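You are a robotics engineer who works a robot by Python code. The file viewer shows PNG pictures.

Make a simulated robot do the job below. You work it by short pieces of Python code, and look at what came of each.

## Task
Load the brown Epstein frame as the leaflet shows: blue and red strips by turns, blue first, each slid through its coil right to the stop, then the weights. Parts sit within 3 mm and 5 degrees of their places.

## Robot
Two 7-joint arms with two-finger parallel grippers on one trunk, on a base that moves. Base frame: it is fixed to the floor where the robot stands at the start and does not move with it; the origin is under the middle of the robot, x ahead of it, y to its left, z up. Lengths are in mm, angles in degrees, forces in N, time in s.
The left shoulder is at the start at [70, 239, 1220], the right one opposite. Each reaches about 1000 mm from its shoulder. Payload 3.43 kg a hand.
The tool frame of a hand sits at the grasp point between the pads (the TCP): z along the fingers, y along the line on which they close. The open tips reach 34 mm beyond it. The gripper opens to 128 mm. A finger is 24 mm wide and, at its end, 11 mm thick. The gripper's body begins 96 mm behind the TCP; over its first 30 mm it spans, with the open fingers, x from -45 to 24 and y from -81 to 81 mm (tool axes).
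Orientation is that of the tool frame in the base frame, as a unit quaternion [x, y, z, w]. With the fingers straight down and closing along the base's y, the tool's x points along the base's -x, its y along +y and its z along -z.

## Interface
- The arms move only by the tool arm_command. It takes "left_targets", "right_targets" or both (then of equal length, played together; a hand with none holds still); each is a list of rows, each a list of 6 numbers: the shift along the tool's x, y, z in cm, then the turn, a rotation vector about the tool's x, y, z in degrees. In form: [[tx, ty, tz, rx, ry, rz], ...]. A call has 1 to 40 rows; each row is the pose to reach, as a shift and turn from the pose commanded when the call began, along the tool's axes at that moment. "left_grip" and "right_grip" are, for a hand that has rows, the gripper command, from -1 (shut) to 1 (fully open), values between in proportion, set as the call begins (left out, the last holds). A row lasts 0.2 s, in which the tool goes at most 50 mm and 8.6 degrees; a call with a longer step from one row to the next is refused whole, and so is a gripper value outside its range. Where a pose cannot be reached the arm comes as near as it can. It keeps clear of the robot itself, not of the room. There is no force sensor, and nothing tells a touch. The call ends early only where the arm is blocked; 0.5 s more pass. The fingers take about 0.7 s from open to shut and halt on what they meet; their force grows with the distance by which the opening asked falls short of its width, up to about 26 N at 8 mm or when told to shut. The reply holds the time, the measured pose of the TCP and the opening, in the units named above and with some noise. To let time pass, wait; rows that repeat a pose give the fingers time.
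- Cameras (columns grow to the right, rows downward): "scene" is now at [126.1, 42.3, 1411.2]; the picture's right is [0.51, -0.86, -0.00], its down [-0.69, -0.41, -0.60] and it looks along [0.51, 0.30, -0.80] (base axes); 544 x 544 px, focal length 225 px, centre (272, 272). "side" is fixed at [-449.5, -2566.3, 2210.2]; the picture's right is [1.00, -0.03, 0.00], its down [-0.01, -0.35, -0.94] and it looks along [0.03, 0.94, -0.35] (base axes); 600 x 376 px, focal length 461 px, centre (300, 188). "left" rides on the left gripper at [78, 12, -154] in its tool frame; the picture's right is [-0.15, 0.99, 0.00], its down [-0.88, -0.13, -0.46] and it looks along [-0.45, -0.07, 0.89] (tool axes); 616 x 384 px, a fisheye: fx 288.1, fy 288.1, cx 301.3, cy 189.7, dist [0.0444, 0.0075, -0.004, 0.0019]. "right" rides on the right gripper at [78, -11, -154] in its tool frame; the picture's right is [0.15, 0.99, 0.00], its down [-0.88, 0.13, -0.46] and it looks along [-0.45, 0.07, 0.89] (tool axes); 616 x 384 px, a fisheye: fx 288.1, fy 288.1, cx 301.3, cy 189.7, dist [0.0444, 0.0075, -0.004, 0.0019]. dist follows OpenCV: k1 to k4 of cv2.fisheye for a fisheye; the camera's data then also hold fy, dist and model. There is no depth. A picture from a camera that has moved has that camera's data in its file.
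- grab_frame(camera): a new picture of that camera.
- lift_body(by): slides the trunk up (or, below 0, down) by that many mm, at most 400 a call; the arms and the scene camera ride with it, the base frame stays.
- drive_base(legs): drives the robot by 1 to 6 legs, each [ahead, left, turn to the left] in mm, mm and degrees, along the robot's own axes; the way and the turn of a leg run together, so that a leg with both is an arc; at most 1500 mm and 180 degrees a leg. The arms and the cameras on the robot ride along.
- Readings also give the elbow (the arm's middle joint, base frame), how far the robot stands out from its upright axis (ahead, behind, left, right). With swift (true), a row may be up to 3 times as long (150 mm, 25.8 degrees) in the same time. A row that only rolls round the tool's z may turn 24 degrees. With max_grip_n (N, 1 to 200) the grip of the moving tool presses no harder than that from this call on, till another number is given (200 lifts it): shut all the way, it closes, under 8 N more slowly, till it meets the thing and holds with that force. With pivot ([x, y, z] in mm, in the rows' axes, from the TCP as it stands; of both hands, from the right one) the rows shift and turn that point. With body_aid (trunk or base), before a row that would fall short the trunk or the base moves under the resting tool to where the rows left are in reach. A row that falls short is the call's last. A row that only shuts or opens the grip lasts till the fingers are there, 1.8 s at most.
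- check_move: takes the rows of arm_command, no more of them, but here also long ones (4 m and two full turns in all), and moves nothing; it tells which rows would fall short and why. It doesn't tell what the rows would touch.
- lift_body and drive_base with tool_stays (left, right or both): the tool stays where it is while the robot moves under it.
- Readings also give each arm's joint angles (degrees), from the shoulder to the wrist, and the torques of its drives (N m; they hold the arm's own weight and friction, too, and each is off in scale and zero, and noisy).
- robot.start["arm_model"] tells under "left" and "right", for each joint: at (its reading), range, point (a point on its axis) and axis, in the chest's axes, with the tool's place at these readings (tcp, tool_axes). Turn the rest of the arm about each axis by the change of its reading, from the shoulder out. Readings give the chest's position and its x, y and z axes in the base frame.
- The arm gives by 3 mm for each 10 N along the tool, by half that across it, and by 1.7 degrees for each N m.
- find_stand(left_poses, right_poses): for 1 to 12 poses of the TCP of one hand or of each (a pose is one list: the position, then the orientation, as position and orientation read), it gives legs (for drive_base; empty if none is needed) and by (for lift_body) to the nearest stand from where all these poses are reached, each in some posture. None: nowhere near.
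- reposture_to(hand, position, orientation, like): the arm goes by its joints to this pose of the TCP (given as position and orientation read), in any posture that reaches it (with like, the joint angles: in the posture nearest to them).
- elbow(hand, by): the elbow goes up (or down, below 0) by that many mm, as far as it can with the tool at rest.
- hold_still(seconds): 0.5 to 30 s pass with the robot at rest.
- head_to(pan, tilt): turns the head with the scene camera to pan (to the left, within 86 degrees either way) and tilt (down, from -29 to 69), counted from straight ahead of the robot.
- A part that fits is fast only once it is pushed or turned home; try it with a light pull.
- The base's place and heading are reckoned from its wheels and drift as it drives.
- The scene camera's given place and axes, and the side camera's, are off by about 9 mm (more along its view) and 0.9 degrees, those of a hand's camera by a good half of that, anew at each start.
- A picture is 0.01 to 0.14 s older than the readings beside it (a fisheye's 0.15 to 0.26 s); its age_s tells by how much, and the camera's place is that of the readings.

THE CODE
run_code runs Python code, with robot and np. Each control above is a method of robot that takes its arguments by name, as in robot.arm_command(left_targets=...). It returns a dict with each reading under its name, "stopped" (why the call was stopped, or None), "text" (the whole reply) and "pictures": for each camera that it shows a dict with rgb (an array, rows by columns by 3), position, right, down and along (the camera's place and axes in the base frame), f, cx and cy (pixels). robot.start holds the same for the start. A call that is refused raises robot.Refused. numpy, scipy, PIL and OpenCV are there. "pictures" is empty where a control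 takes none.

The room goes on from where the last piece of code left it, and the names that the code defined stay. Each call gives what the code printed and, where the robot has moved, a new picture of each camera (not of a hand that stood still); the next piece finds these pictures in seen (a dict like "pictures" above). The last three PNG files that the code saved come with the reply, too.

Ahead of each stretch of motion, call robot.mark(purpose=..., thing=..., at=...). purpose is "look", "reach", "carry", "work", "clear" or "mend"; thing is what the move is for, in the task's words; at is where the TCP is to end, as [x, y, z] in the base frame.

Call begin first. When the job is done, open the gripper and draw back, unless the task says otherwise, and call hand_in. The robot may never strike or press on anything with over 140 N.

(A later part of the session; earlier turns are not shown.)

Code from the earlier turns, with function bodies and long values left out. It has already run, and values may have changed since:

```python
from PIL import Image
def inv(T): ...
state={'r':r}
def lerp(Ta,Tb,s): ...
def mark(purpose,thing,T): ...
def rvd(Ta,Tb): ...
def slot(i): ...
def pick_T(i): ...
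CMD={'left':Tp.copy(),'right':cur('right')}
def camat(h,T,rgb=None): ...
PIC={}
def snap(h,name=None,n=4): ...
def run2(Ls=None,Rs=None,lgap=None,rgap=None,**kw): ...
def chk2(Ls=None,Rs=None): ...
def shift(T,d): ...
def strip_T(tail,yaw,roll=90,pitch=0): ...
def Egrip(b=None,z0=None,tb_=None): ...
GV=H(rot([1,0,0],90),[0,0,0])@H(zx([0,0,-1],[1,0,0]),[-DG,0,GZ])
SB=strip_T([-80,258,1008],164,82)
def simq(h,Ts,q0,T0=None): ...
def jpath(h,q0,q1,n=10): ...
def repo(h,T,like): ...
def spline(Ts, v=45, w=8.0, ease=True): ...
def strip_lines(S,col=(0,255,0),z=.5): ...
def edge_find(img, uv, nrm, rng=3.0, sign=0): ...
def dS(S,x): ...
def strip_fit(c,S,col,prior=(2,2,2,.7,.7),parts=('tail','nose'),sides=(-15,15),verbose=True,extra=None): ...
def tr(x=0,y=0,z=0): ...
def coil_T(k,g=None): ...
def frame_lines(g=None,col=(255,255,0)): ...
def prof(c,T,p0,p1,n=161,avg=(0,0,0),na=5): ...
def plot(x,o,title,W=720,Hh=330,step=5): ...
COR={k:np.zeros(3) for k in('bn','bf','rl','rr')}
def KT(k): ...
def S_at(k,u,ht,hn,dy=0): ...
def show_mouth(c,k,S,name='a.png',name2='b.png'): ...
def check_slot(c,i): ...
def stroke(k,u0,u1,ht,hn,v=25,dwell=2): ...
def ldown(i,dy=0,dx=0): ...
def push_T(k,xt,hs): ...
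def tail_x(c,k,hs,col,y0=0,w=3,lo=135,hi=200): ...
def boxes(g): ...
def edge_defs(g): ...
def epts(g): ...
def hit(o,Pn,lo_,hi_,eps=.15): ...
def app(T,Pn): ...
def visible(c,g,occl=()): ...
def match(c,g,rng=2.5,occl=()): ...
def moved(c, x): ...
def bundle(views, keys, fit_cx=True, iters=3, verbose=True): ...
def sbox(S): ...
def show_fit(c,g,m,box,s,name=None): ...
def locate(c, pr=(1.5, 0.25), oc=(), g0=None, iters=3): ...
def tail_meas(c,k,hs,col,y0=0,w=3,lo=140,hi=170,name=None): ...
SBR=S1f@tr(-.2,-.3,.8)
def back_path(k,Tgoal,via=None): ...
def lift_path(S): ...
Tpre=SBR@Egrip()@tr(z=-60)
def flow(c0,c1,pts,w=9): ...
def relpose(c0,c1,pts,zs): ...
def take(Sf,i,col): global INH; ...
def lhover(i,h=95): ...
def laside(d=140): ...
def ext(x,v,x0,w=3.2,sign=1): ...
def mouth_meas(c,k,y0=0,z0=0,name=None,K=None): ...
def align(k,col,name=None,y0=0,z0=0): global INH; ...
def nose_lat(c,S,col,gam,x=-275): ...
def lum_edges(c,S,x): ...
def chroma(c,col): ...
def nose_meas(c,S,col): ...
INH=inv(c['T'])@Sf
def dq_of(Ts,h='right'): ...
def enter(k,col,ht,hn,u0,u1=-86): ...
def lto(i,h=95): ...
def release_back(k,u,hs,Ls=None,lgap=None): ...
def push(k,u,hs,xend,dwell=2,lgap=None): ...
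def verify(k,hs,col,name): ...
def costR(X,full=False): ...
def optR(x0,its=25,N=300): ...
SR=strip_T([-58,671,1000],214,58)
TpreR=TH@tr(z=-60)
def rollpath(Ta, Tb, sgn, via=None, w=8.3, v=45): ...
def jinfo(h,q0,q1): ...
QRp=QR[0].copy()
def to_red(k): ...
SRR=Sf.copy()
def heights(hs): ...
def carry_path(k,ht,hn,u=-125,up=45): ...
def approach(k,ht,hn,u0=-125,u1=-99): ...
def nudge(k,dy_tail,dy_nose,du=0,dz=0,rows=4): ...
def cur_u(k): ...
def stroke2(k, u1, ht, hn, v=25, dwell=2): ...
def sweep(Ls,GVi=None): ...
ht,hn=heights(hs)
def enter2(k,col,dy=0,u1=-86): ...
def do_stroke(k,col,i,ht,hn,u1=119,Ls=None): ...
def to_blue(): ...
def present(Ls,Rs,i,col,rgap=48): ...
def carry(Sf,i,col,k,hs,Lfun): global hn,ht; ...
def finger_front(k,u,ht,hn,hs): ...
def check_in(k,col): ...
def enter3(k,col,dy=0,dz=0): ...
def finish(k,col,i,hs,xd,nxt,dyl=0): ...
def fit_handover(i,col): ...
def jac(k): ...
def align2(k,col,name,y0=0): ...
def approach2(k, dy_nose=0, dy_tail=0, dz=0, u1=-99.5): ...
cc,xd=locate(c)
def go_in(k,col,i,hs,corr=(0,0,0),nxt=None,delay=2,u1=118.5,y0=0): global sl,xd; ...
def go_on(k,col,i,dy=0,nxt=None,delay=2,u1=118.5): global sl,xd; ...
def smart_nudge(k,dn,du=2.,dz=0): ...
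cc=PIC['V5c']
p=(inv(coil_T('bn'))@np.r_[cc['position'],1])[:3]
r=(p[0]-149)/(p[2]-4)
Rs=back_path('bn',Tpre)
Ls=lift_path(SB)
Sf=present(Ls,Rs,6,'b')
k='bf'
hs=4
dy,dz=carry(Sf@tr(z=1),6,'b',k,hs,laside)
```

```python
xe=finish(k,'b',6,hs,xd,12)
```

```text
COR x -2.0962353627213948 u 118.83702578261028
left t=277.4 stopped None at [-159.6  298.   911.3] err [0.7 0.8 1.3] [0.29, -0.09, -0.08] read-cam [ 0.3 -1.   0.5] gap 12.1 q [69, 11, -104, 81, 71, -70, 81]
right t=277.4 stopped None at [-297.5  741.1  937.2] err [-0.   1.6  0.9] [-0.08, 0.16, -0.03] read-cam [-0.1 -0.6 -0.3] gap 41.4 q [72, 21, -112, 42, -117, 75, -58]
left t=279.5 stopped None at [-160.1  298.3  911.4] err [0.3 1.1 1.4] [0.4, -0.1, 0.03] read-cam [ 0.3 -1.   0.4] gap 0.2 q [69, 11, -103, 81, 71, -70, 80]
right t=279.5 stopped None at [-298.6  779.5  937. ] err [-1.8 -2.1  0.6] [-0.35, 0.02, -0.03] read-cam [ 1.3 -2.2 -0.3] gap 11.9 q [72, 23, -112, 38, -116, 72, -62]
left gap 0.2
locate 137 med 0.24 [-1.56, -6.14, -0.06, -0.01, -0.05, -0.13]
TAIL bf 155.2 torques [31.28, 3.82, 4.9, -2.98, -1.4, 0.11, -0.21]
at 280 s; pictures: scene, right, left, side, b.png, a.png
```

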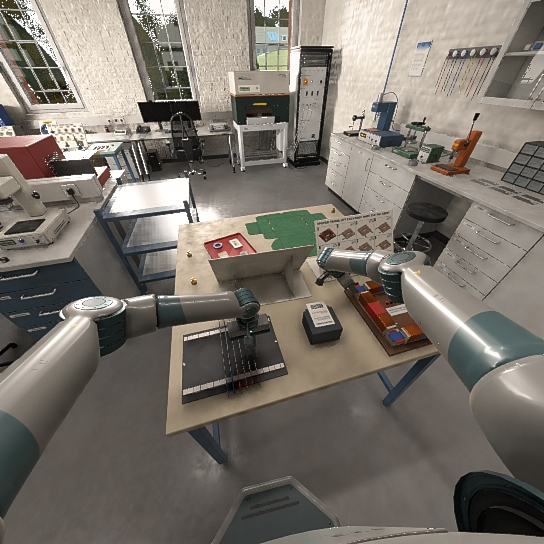

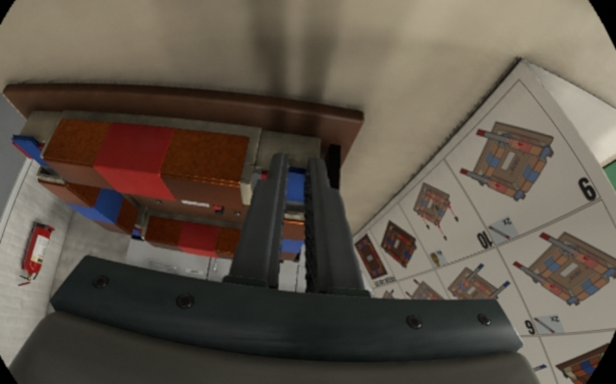

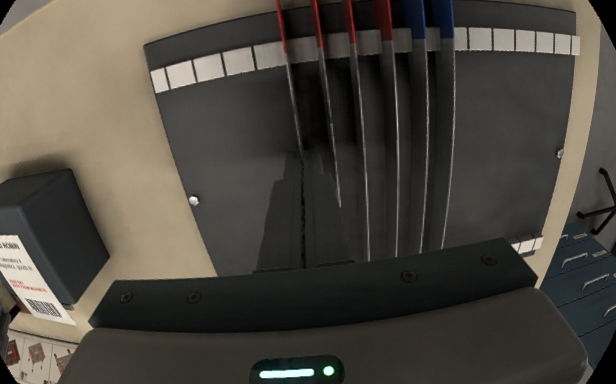

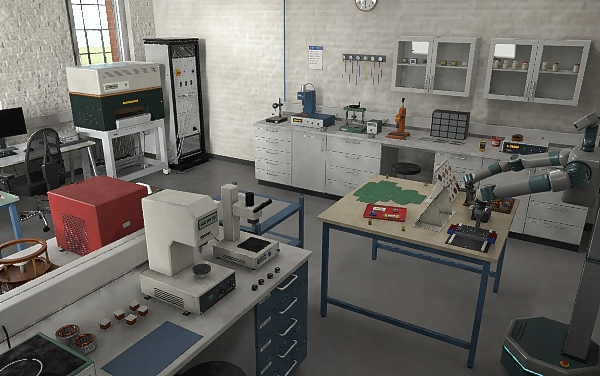

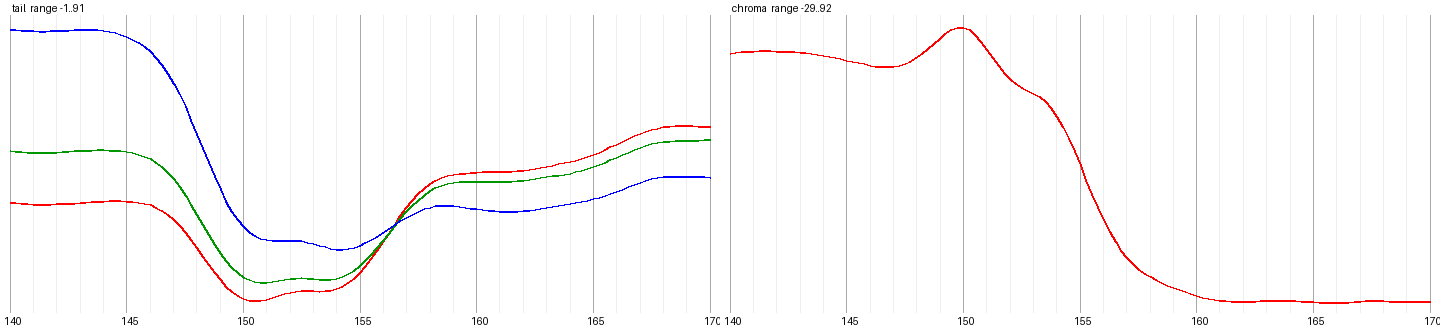

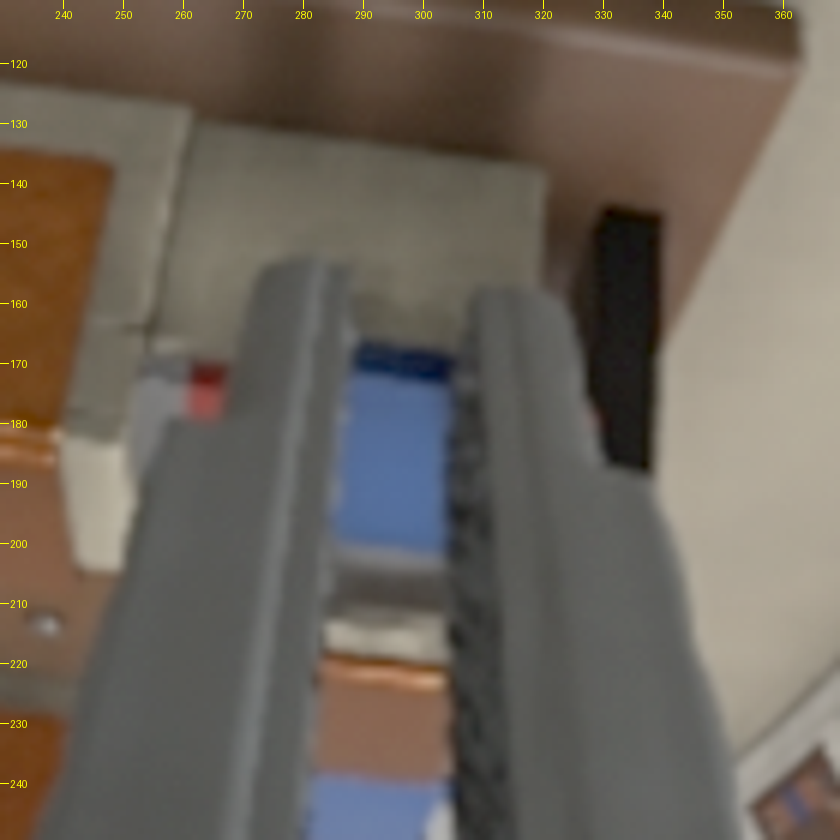

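```python
def to_red(k):
    T0=CMD['right'];K=KT(k);Tp=CMD['left']
    Rup=spline([T0,shift(T0,K[:3,0]*20+[0,0,12]),shift(T0,K[:3,0]*30+[150,40,170])]);Ls=spline([Tp,shift(Tp,[0,0,100])],v=30)
    t=chk2(Ls,Rup);assert 'short' not in t,t
    mark('reach','tail of the next red strip',SR@Egrip())
    run2(Ls,Rup,rgap=48);print(jinfo('right',state['r']['right_joint angles'],QRp))
    repo('right',TpreR,QRp)
    Ls=spline([CMD['left'],shift(lerp(CMD['left'],SR@GV,.5),[0,0,15]),SR@GV]);Ls+=[Ls[-1]]*2
    t=chk2(Ls);assert 'short' not in t,t
    mark('carry','red strip to the right hand',SR@GV)
    run2(Ls)
to_red('bf')
Sf=fit_handover(12,'r')
```

```text
left t=281.5 stopped None at [-160.3  297.9 1010.1] err [0.  0.7 0.1] [0.12, -0.26, -0.19] read-cam [-1.6  0.7  0.7] gap 0.2 q [76, 13, -100, 90, 76, -77, 84]
right t=281.5 stopped None at [-148.5  790.9 1104.5] err [-1.2 -0.7 -1.9] [-0.06, -0.14, -0.08] read-cam [ 2.6 -0.3 -0.5] gap 48.4 q [91, 52, -114, 98, -120, 94, -43]
dev 145 sink 3 lowest tip [-143.  608. 1017.] leftmost [-132.  591. 1019.]
right t=286.8 stopped None at [ -47.4  719.4 1053.7] err [-1.3  0.5  0.9] [-0.02, -0.44, -0.13] read-cam [ 2.  -0.5 -2. ] gap 48.4 q [5, 45, 12, 94, -88, 94, 154]
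left t=290.0 stopped None at [-152.3  579.1 1018. ] err [0.2 0.5 3.2] [0.02, 0.02, 0.12] read-cam [ 0.1  0.4 -1.1] gap 0.2 q [48, -2, -83, 84, 9, -45, 137]
strip fit [1.37, 1.6, 1.69, 0.27, 0.22] rms 0.12 tail [1.4 1.6 1.7] nose [1.4 0.2 2.9] str 44
strip fit [0.47, 0.02, 0.3, 0.01, -0.03] rms 0.12 tail [0.5 0.  0.3] nose [ 0.5 -0.   0.1] str 44
from nominal [1.8 1.6 2. ] [-0.2  0.3  0.1]
at 290 s; pictures: scene, right, left, side, a.png
```

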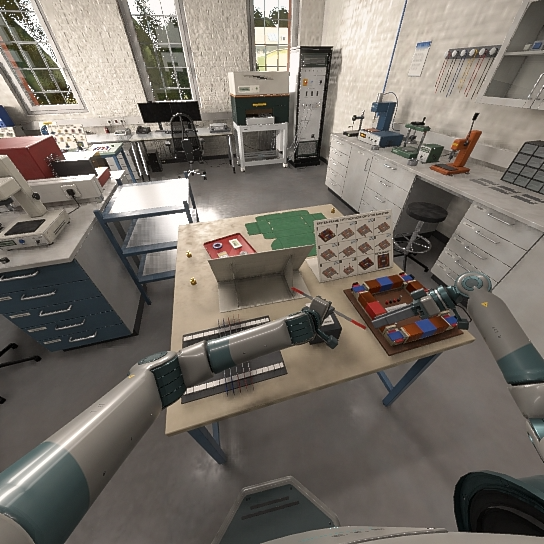

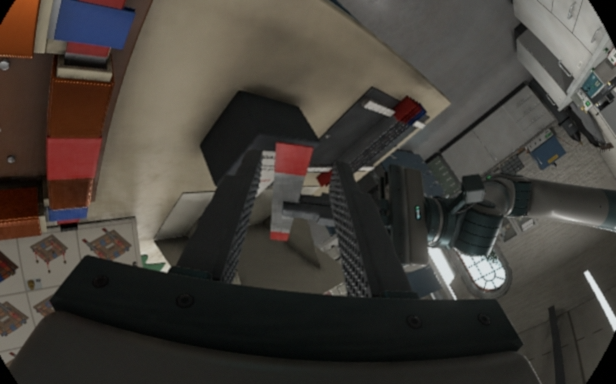

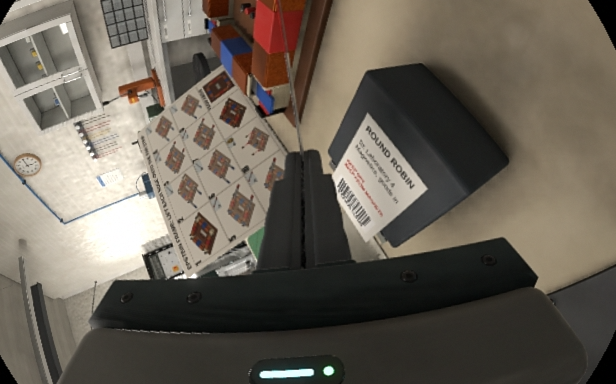

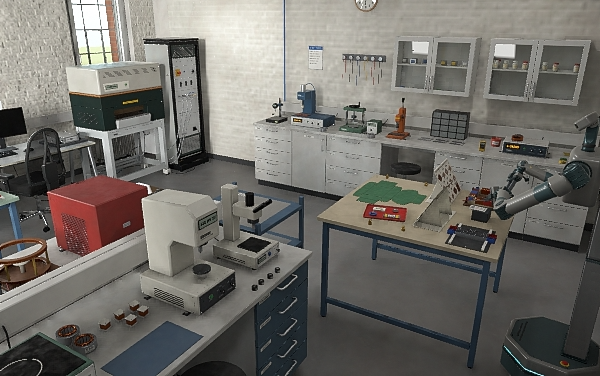

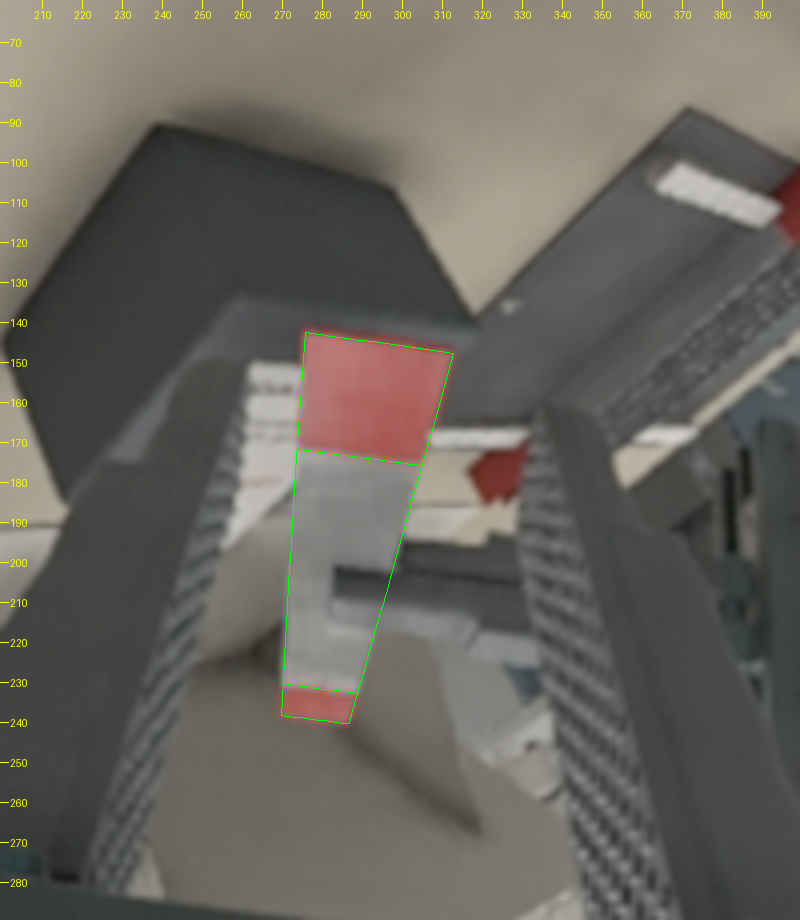

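```python
def carry_path(k,ht,hn,u=-125,up=45):
    ex=max(0,hs+4-hn)
    T0=CMD['right'];S=T0@INH;f=lambda u,dh=0:S_at(k,u,ht+dh+ex,hn+dh+ex)@inv(INH)
    Rs=spline([T0,shift(T0,S[:3,1]*30),f(u-48,up),f(u-36,3),f(u-24)]);return Rs+[f(u-13),f(u-4),f(u),f(u),f(u)]
k='rl';hs=5
COR[k][0]=-1.5;print(COR[k])
dy,dz=carry(Sf@tr(z=.7),12,'r',k,hs,lambda:[CMD['left']]+lto(11));print(dy,dz)
print(finger_front(k,118,ht,hn,hs))
cl=snap('left','L11');print(check_slot(cl,11))
```

```text
[-1.5  3.  -0.7]
right t=291.7 stopped None at [ -67.1  682.5 1014.1] err [-0.9  1.7 -1.4] [-0.21, -0.08, -0.05] read-cam [-0.5 -1.4  0.8] gap 48.4 q [7, 42, 7, 93, -92, 90, 153]
right t=292.2 stopped None at [ -66.7  682.3 1014.2] err [-0.4  1.5 -1.3] [-0.26, -0.16, -0.08] read-cam [-0.5 -1.4  0.8] gap 29.2 q [7, 42, 7, 93, -92, 90, 154]
left t=293.0 stopped None at [-152.   580.5 1017.5] err [0.5 1.9 2.7] [0.05, -0.08, 0.15] read-cam [-0.2  0.5 -1. ] gap 12.2 q [48, -2, -83, 84, 9, -45, 137]
strip fit [-0.46, -0.14, -0.57, 0.17, -0.13] rms 0.15 tail [-0.5 -0.1 -0.6] nose [-0.5 -1.  -1.2] str 38
[[ -72.  689.  991. -319.  518.  991.]
 [   4.  720.  983. -263.  583.  974.]
 [  86.  746.  979. -197.  647.  966.]
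 [ 169.  772.  975. -125.  714.  964.]
 [ 251.  799.  972.  -48.  781.  967.]
 [ 290.  814.  929.  -10.  820.  930.]
 [ 264.  815.  915.  -36.  820.  916.]
 [ 251.  815.  915.  -49.  820.  916.]
 [ 251.  815.  915.  -49.  820.  916.]]
left t=297.0 stopped None at [-159.   277.3 1004.7] err [ 1.7  1.1 -0.3] [0.21, 0.2, 0.32] read-cam [-1.3 -0.6  1. ] gap 12.2 q [78, 16, -102, 92, 77, -75, 84]
right t=297.0 stopped None at [250.2 816.3 929.4] err [-1.4  1.  -1.2] [-0.21, -0.08, -0.25] read-cam [ 1.2 -2.3 -0.3] gap 29.1 q [-44, 15, 51, 117, -114, 63, 136]
strip fit [0.05, 0.03, -0.06, 0.07, 0.01] rms 0.28 tail [ 0.1  0.  -0.1] nose [ 0.1 -0.3 -0. ] str 28
nose centre 0.14 width 29.9
mouth rl valleys -22.5 21.4 centre -0.56 roof peak 16.0 valley 19.7
nose in coil frame [125.1  -0.3   9.5] -> off centre 0.32, underside height 8.58
-0.6288491159150256 0.41586733536362885
finger front below the stack top 152.3, lowest -9.6
slot 11 top edge y [-1.2 -1.2 -1.2] expected lean -1.2 paint edge -2.0
(np.float64(-1.1889392440723885), np.float64(-2.0))
at 297 s; pictures: scene, right, left, side, a.png
```

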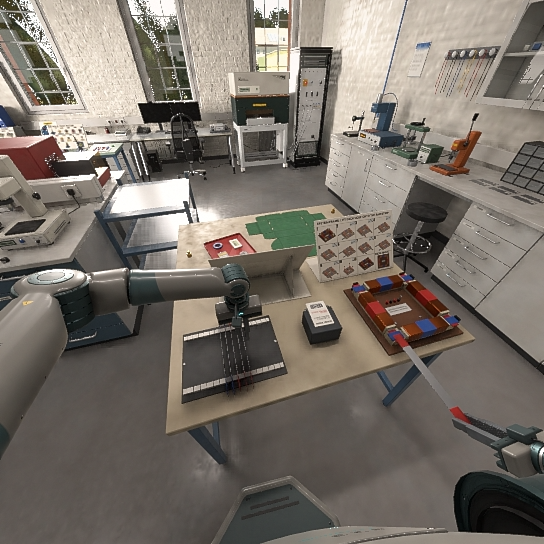

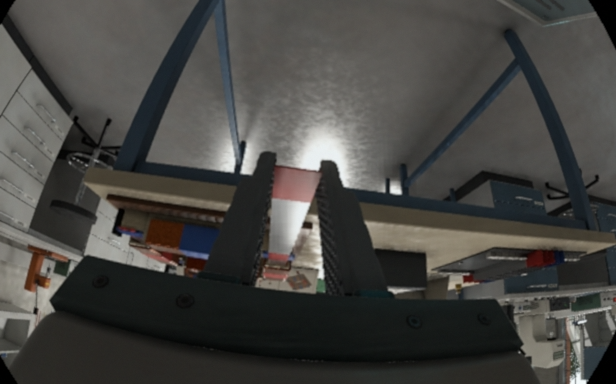

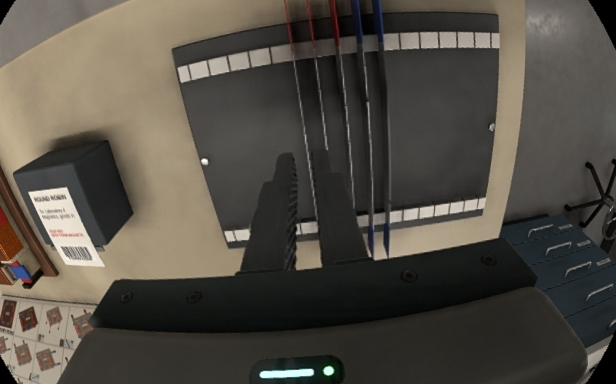

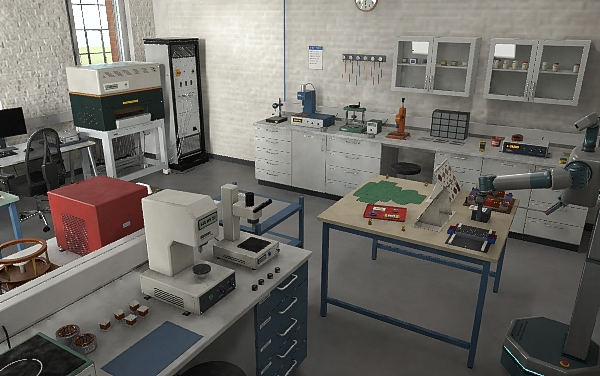

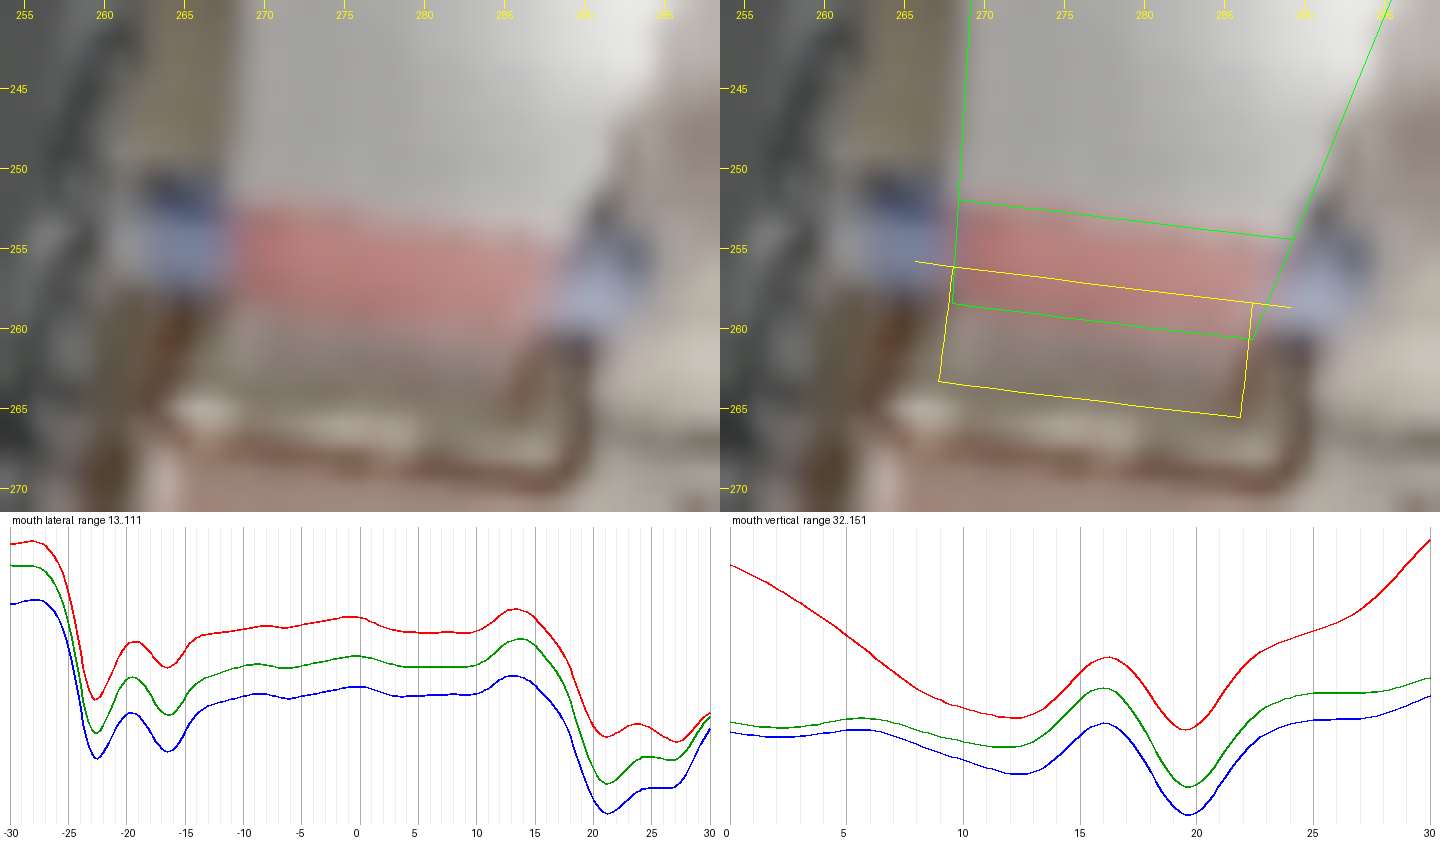

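```python
COR[k][2]+=.3
print(go_in(k,'r',12,hs,(-.1,0,0)))
```

```text
right t=298.3 stopped None at [227.2 815.9 929.8] err [ 1.2  0.1 -0.9] [-0.12, -0.06, -0.24] read-cam [-0.5 -1.6 -0.4] gap 29.1 q [-42, 16, 49, 117, -117, 64, 139]
strip fit [0.17, 0.03, -0.03, -0.01, 0.07] rms 0.29 tail [ 0.2  0.  -0. ] nose [0.2 0.1 0.3] str 31
nose centre 0.13 width 29.6
mouth rl valleys -21.4 21.3 centre -0.02 roof peak 16.3 valley 19.7
nose in coil frame [99.7 -0.3  9.5] -> off centre -0.24, underside height 8.39
off -0.24 height 8.39
right t=299.4 stopped None at [211.1 816.3 931.4] err [-1.2  0.3  0.8] [-0.09, 0.0, -0.17] read-cam [ 1.6 -1.3 -0.5] gap 29.1 q [-40, 16, 48, 117, -118, 65, 141]
strip fit [0.33, -0.02, -0.09, -0.01, 0.3] rms 0.39 tail [ 0.3 -0.  -0.1] nose [0.3 0.  1.5] str 22
mouth rl valleys -21.6 21.0 centre -0.33 roof peak 16.5 valley 19.7
slip 0.3 lag -0.4 [-7.95, 7.35, 7.37, 9.23, 0.2, -0.99, -0.18]
right t=302.2 stopped None at [  6.7 818.2 928.7] err [-1.1 -1.3 -1.8] [-0.14, -0.01, -0.17] read-cam [0.4 0.5 0.9] gap 29.1 q [-14, 24, 31, 108, -136, 71, 155]
strip fit [-0.28, -0.0, -0.09, -0.02, 0.11] rms 0.20 tail [-0.3 -0.  -0.1] nose [-0.3  0.1  0.5] str 24
slip [-0.3 -0.  -0.1]
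locate 124 med 0.27 [-0.57, -4.08, -0.59, -0.03, 0.27, -0.16]
real tail [179.1  -1.1   7.1] nose [-120.8   -0.2    9.9] [4.81, 12.19, 6.08, 10.43, 0.09, -1.17, -0.15]
True
at 302 s; pictures: scene, right, side, b.png, a.png
```

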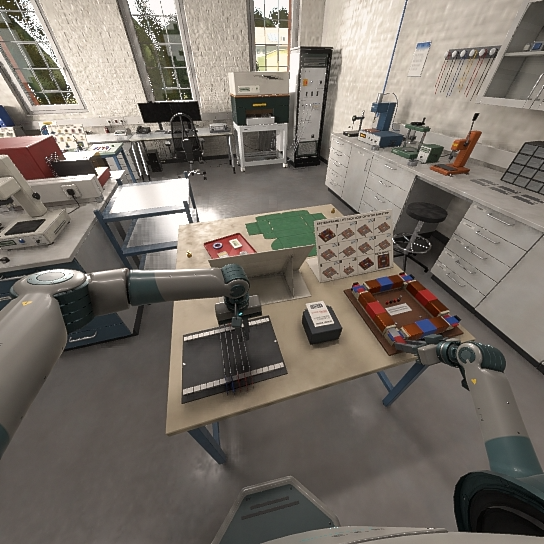

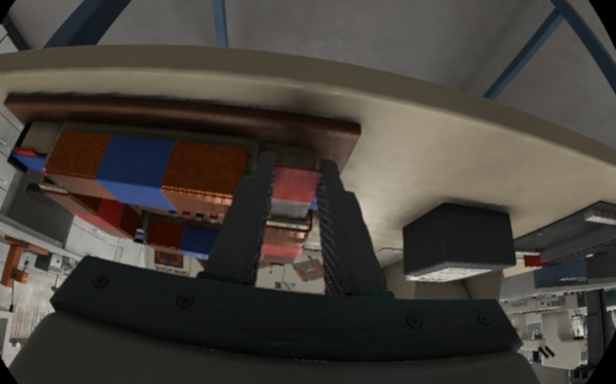

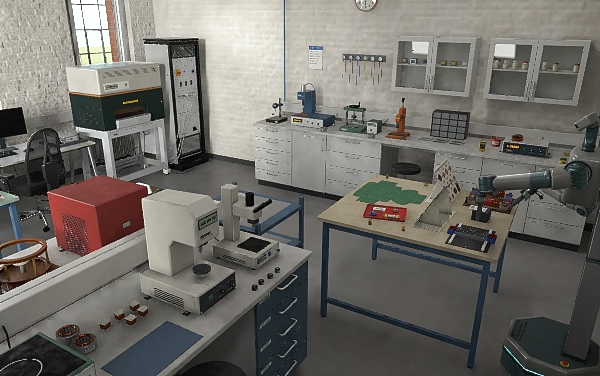

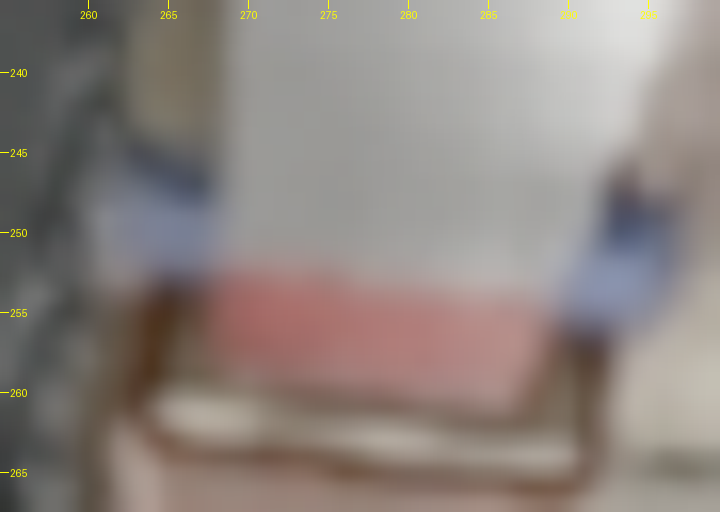

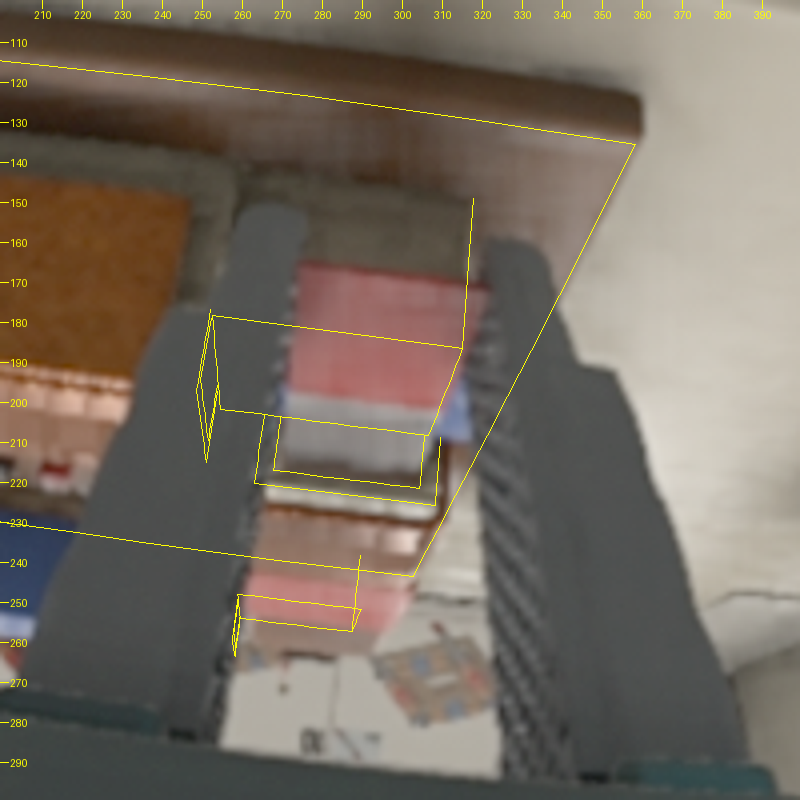

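```python
xd2=xd.copy();xd2[0]=0.4
xe=finish(k,'r',12,hs,xd2,11)
```

```text
COR x -0.7711005130050423 u 119.22769532113139
left t=303.9 stopped None at [-161.8  278.1  909.9] err [-1.1  1.9 -0.1] [0.25, 0.1, 0.15] read-cam [ 0.1 -0.3  0.4] gap 12.2 q [70, 13, -106, 82, 72, -68, 80]
right t=303.9 stopped None at [ 35.6 818.3 938.1] err [-0.5 -0.6  0.4] [-0.23, 0.14, 0.09] read-cam [ 0.8 -0.3 -1.2] gap 41.1 q [-18, 24, 34, 111, -133, 71, 154]
left t=306.2 stopped None at [-161.3  277.9  910. ] err [-0.5  1.7  0. ] [0.17, 0.07, 0.11] read-cam [ 0.2 -0.3  0.4] gap 0.1 q [70, 13, -106, 82, 72, -68, 80]
right t=306.2 stopped None at [ -2.7 822.1 938. ] err [3.  2.4 0.3] [-0.24, -0.43, -0.08] read-cam [ 1.  -1.5  0.6] gap 12.3 q [-12, 25, 30, 108, -136, 72, 157]
left gap 0.1
locate 152 med 0.24 [2.42, -1.96, 0.57, -0.12, 0.08, -0.17]
TAIL rl 155.6 torques [7.6, 11.15, 4.72, 10.05, 0.41, -2.32, -0.19]
at 306 s; pictures: scene, right, left, side, b.png, a.png
```

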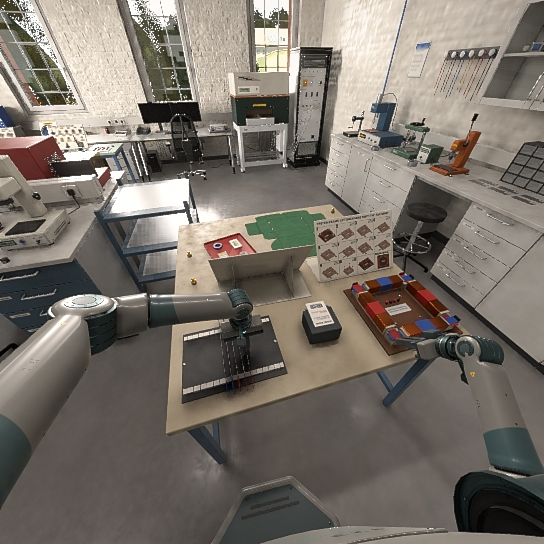

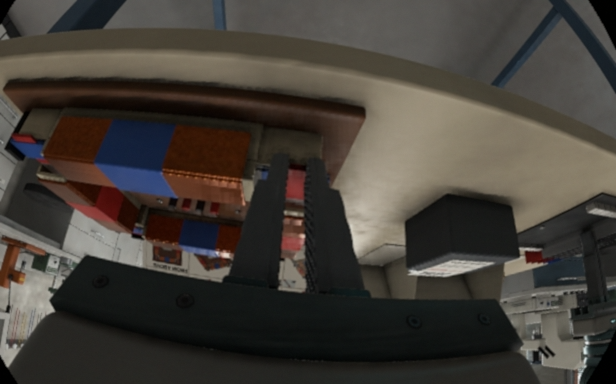

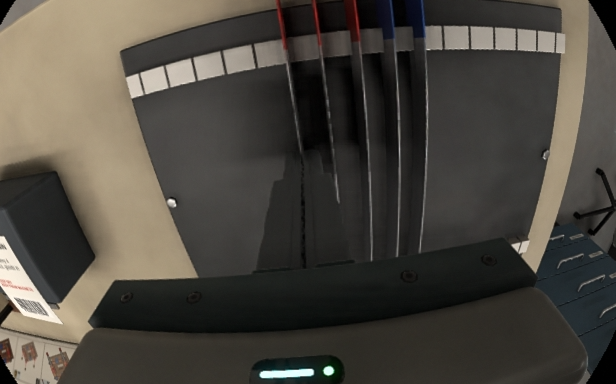

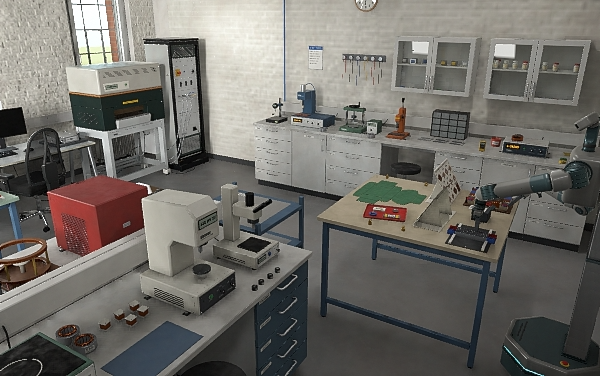

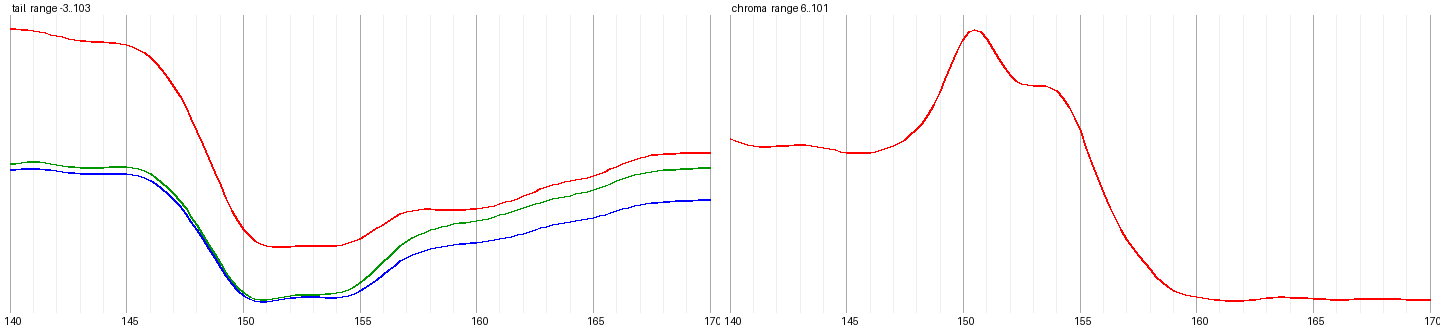

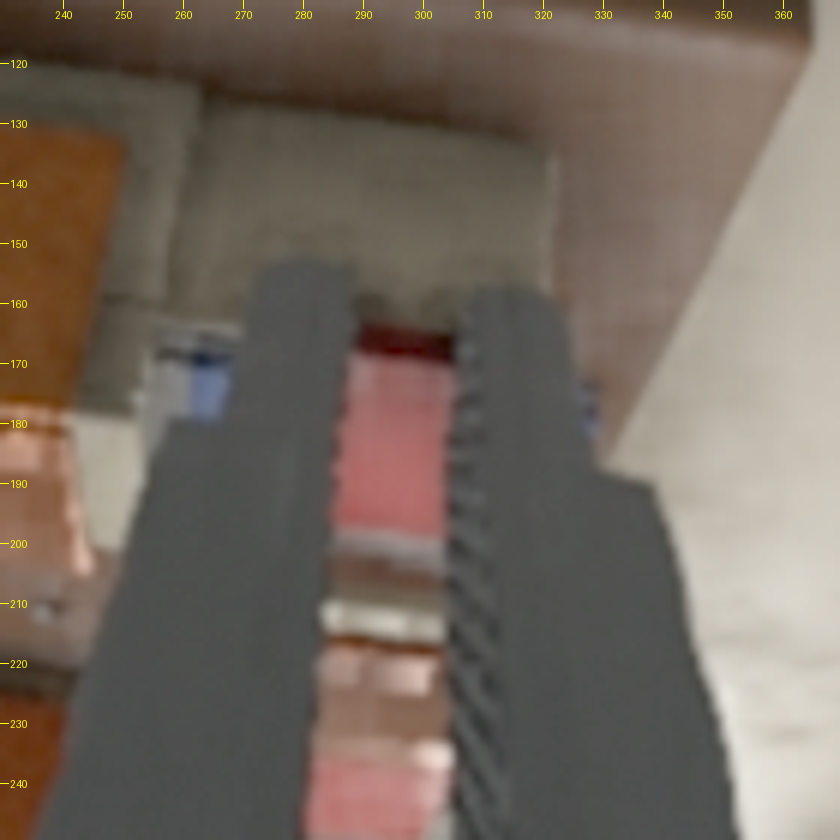

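```python
def sane(Sf,col):
    S0=SBR if col=='b' else SRR
    return np.linalg.norm((inv(S0)@Sf)[:3,3])<9 and np.abs(rvd(S0,Sf)).max()<1.5
mark('reach','tail of red strip 11',SR@Egrip())
Rs=back_path('rl',TpreR);Ls=lift_path(SR);print(len(Rs),len(Ls),simq('right',Rs,state['r']['right_joint angles']))
sw=sweep(Ls);print(sw[:,-2:].T)
Sf=present(Ls,Rs,11,'r');Image.open('a.png').save('c.png')
assert sane(Sf,'r')
k='rr';hs=5;print(COR[k])
dy,dz=carry(Sf@tr(z=.7),11,'r',k,hs,lambda:[CMD['left']]+lto(7));print(dy,dz)
print(finger_front(k,118,ht,hn,hs))
cl=snap('left','L7');print(check_slot(cl,7))
```

```text
10 11 (array([  8.,  39.,  18.,  93., -94., 101., 153.]), 11, np.float64(0.0), array([ 320.,  761., 1115.]))
[[889. 929. 945. 961. 969. 969. 972. 976. 981. 988. 992.]
 [  0.   0.   0.   0.   0.   0.   0. 980. 984. 989. 992.]]
left t=309.6 stopped None at [-152.1  577.2 1014.4] err [ 0.4 -1.5 -0.4] [0.01, -0.01, 0.21] read-cam [-2.   1.2  0.2] gap 0.1 q [49, -1, -84, 84, 9, -45, 138]
right t=309.6 stopped None at [ -47.3  717.7 1052.1] err [-1.2 -1.1 -0.7] [-0.06, -0.03, 0.1] read-cam [-0.3 -0.3 -0. ] gap 48.1 q [6, 41, 17, 94, -92, 99, 154]
strip fit [2.43, 2.01, -0.42, 0.01, 0.1] rms 0.11 tail [ 2.4  2.  -0.4] nose [2.4 2.  0.1] str 47
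strip fit [0.39, 0.02, 0.25, 0.0, -0.03] rms 0.11 tail [0.4 0.  0.2] nose [0.4 0.  0.1] str 47
from nominal [ 2.8  2.  -0.2] [-0.   0.1 -0. ]
[ 0.4  3.6 -0.3]
right t=310.8 stopped None at [ -64.6  681.5 1013.8] err [0.4 0.9 0.4] [-0.18, 0.15, -0.32] read-cam [0.7 0.3 1.7] gap 48.1 q [7, 37, 12, 94, -97, 95, 153]
right t=311.5 stopped None at [ -64.8  681.2 1013.2] err [ 0.2  0.6 -0.2] [-0.23, 0.09, -0.18] read-cam [ 0.3 -0.2  0.5] gap 29.0 q [7, 37, 12, 93, -96, 95, 153]
left t=312.0 stopped None at [-152.2  578.4 1016.1] err [ 0.3 -0.2  1.3] [-0.15, -0.05, 0.26] read-cam [-1.   0.6 -0.1] gap 12.3 q [49, -2, -84, 84, 9, -45, 138]
strip fit [-0.5, -0.04, -1.02, 0.45, -0.43] rms 0.14 tail [-0.5 -0.  -1. ] nose [-0.5 -2.4 -3.3] str 41
[[ -71.  689.  988. -317.  517.  986.]
 [ -15.  752.  982. -277.  605.  973.]
 [  48.  814.  979. -227.  695.  967.]
 [ 111.  875.  977. -175.  786.  963.]
 [ 174.  937.  975. -120.  878.  963.]
 [ 237.  998.  973.  -61.  970.  965.]
 [ 300. 1060.  970.    0. 1063.  970.]
 [ 282. 1065.  915.  -18. 1071.  916.]
 [ 262. 1066.  915.  -38. 1071.  916.]
 [ 258. 1066.  915.  -42. 1071.  916.]]
left t=316.1 stopped None at [-162.7  193.1 1005.3] err [-0.5  0.9  0.3] [0.13, -0.14, 0.35] read-cam [-1.9  1.6  0.1] gap 12.3 q [80, 26, -106, 99, 78, -71, 81]
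right t=316.1 stopped None at [ 258.5 1067.5  931.4] err [ 0.6  1.7 -0.1] [-0.01, -0.3, 0.05] read-cam [ 1.3 -1.5  0.7] gap 29.0 q [-28, 38, 61, 70, -103, 74, 111]
strip fit [-0.73, 0.02, -0.32, 0.02, 0.01] rms 0.21 tail [-0.7  0.  -0.3] nose [-0.7 -0.1 -0.2] str 27
nose centre 0.38 width 28.9
mouth rr valleys -23.9 20.5 centre -1.69 roof peak 17.1 valley 20.9
nose in coil frame [124.3  -0.1   9.3] -> off centre 1.82, underside height 7.15
-1.882661219939067 1.6068795130787237
finger front below the stack top 153.9, lowest -8.9
slot 7 top edge y [-0.9 -0.6 -0.5] expected lean 1.3 paint edge 1.8
(np.float64(-0.6451273222641313), np.float64(1.75))
at 316 s; pictures: scene, right, left, side, c.png, a.png
```

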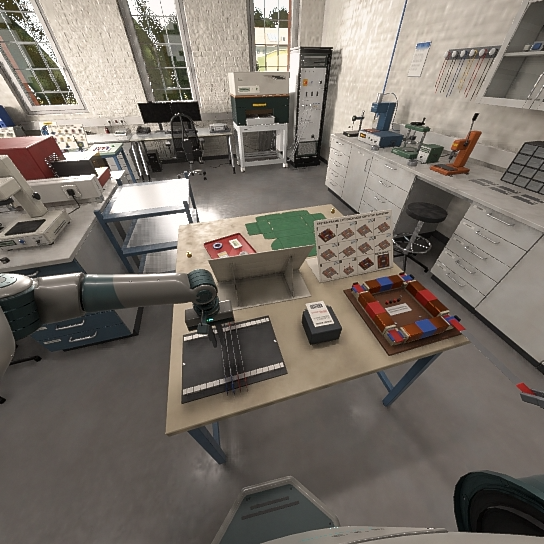

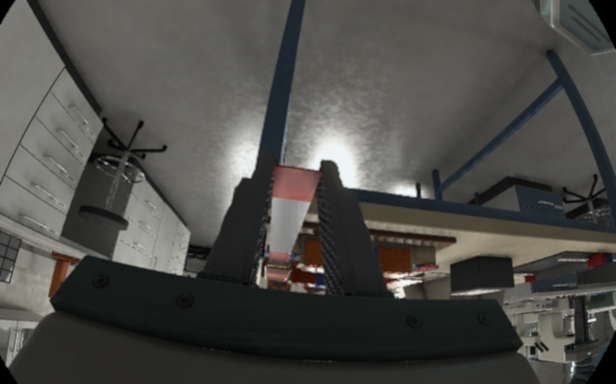

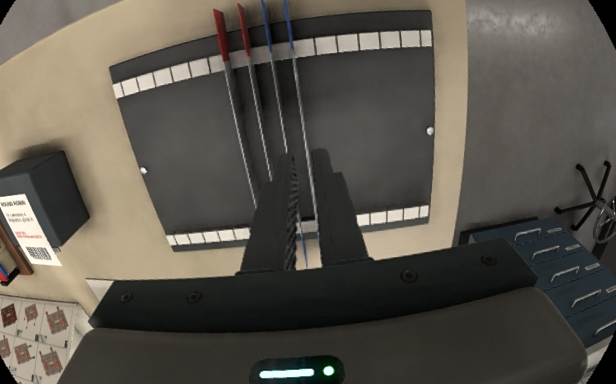

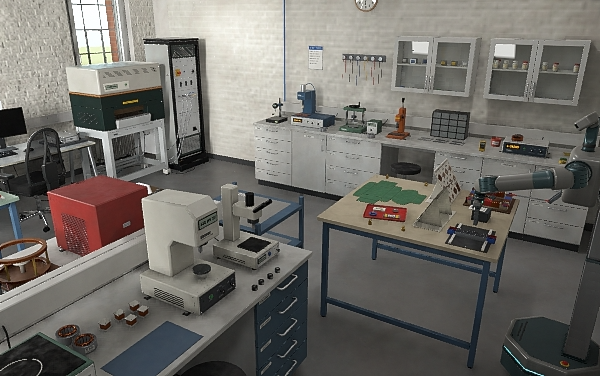

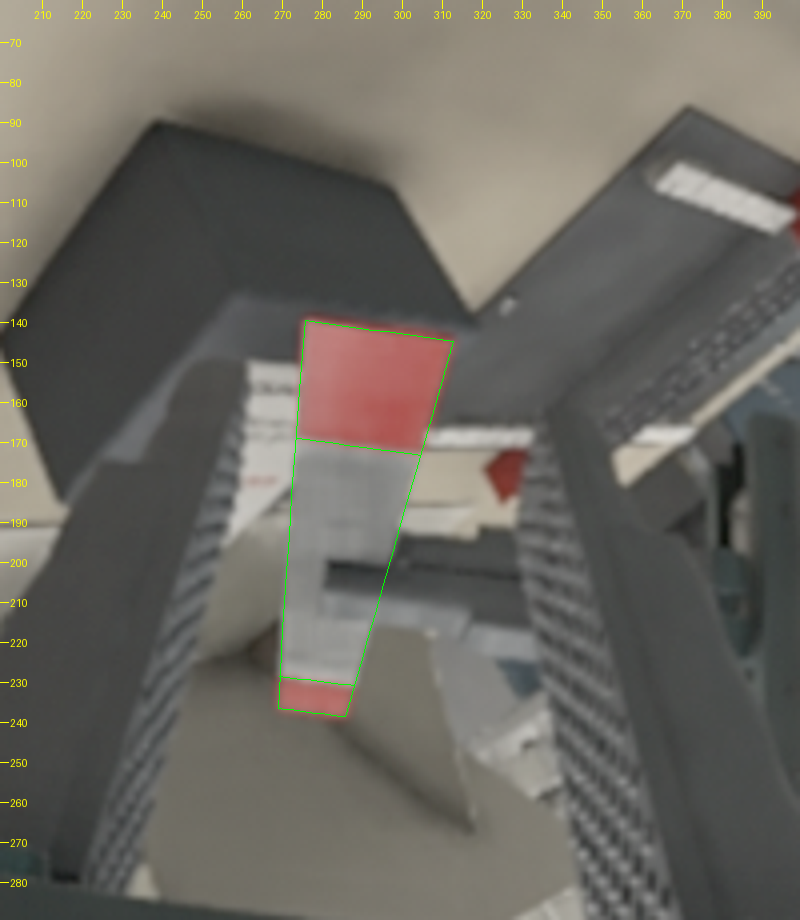

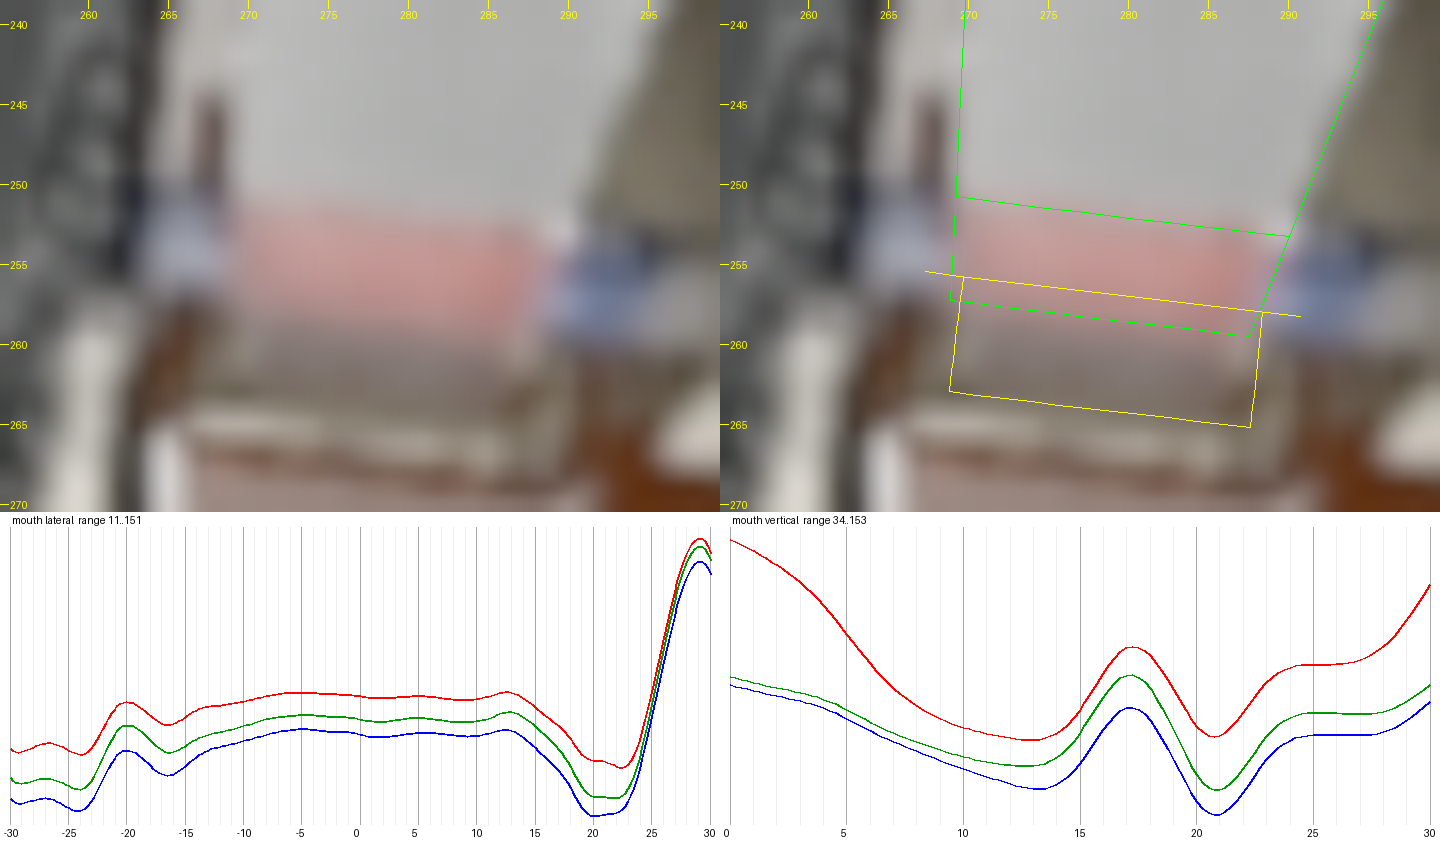

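```python
COR[k][2]+=.8
print(go_in(k,'r',11,hs,(-1.6,-.4,.9),y0=-1))
```

```text
right t=317.4 stopped None at [ 232.4 1067.4  932.9] err [-0.8  1.6  0.5] [-0.08, -0.37, -0.16] read-cam [ 0.6 -0.2  0.4] gap 29.0 q [-26, 39, 59, 71, -104, 73, 114]
strip fit [-0.36, 0.01, -0.16, -0.04, 0.05] rms 0.17 tail [-0.4  0.  -0.2] nose [-0.4  0.2  0.1] str 33
nose centre 0.1 width 29.2
mouth rr valleys -25.0 20.4 centre -2.30 roof peak 16.5 valley 19.6
nose in coil frame [99.1 -1.5  9.4] -> off centre 0.89, underside height 8.32
off 0.89 height 8.32
False
at 317 s; pictures: scene, right, side, a.png
```

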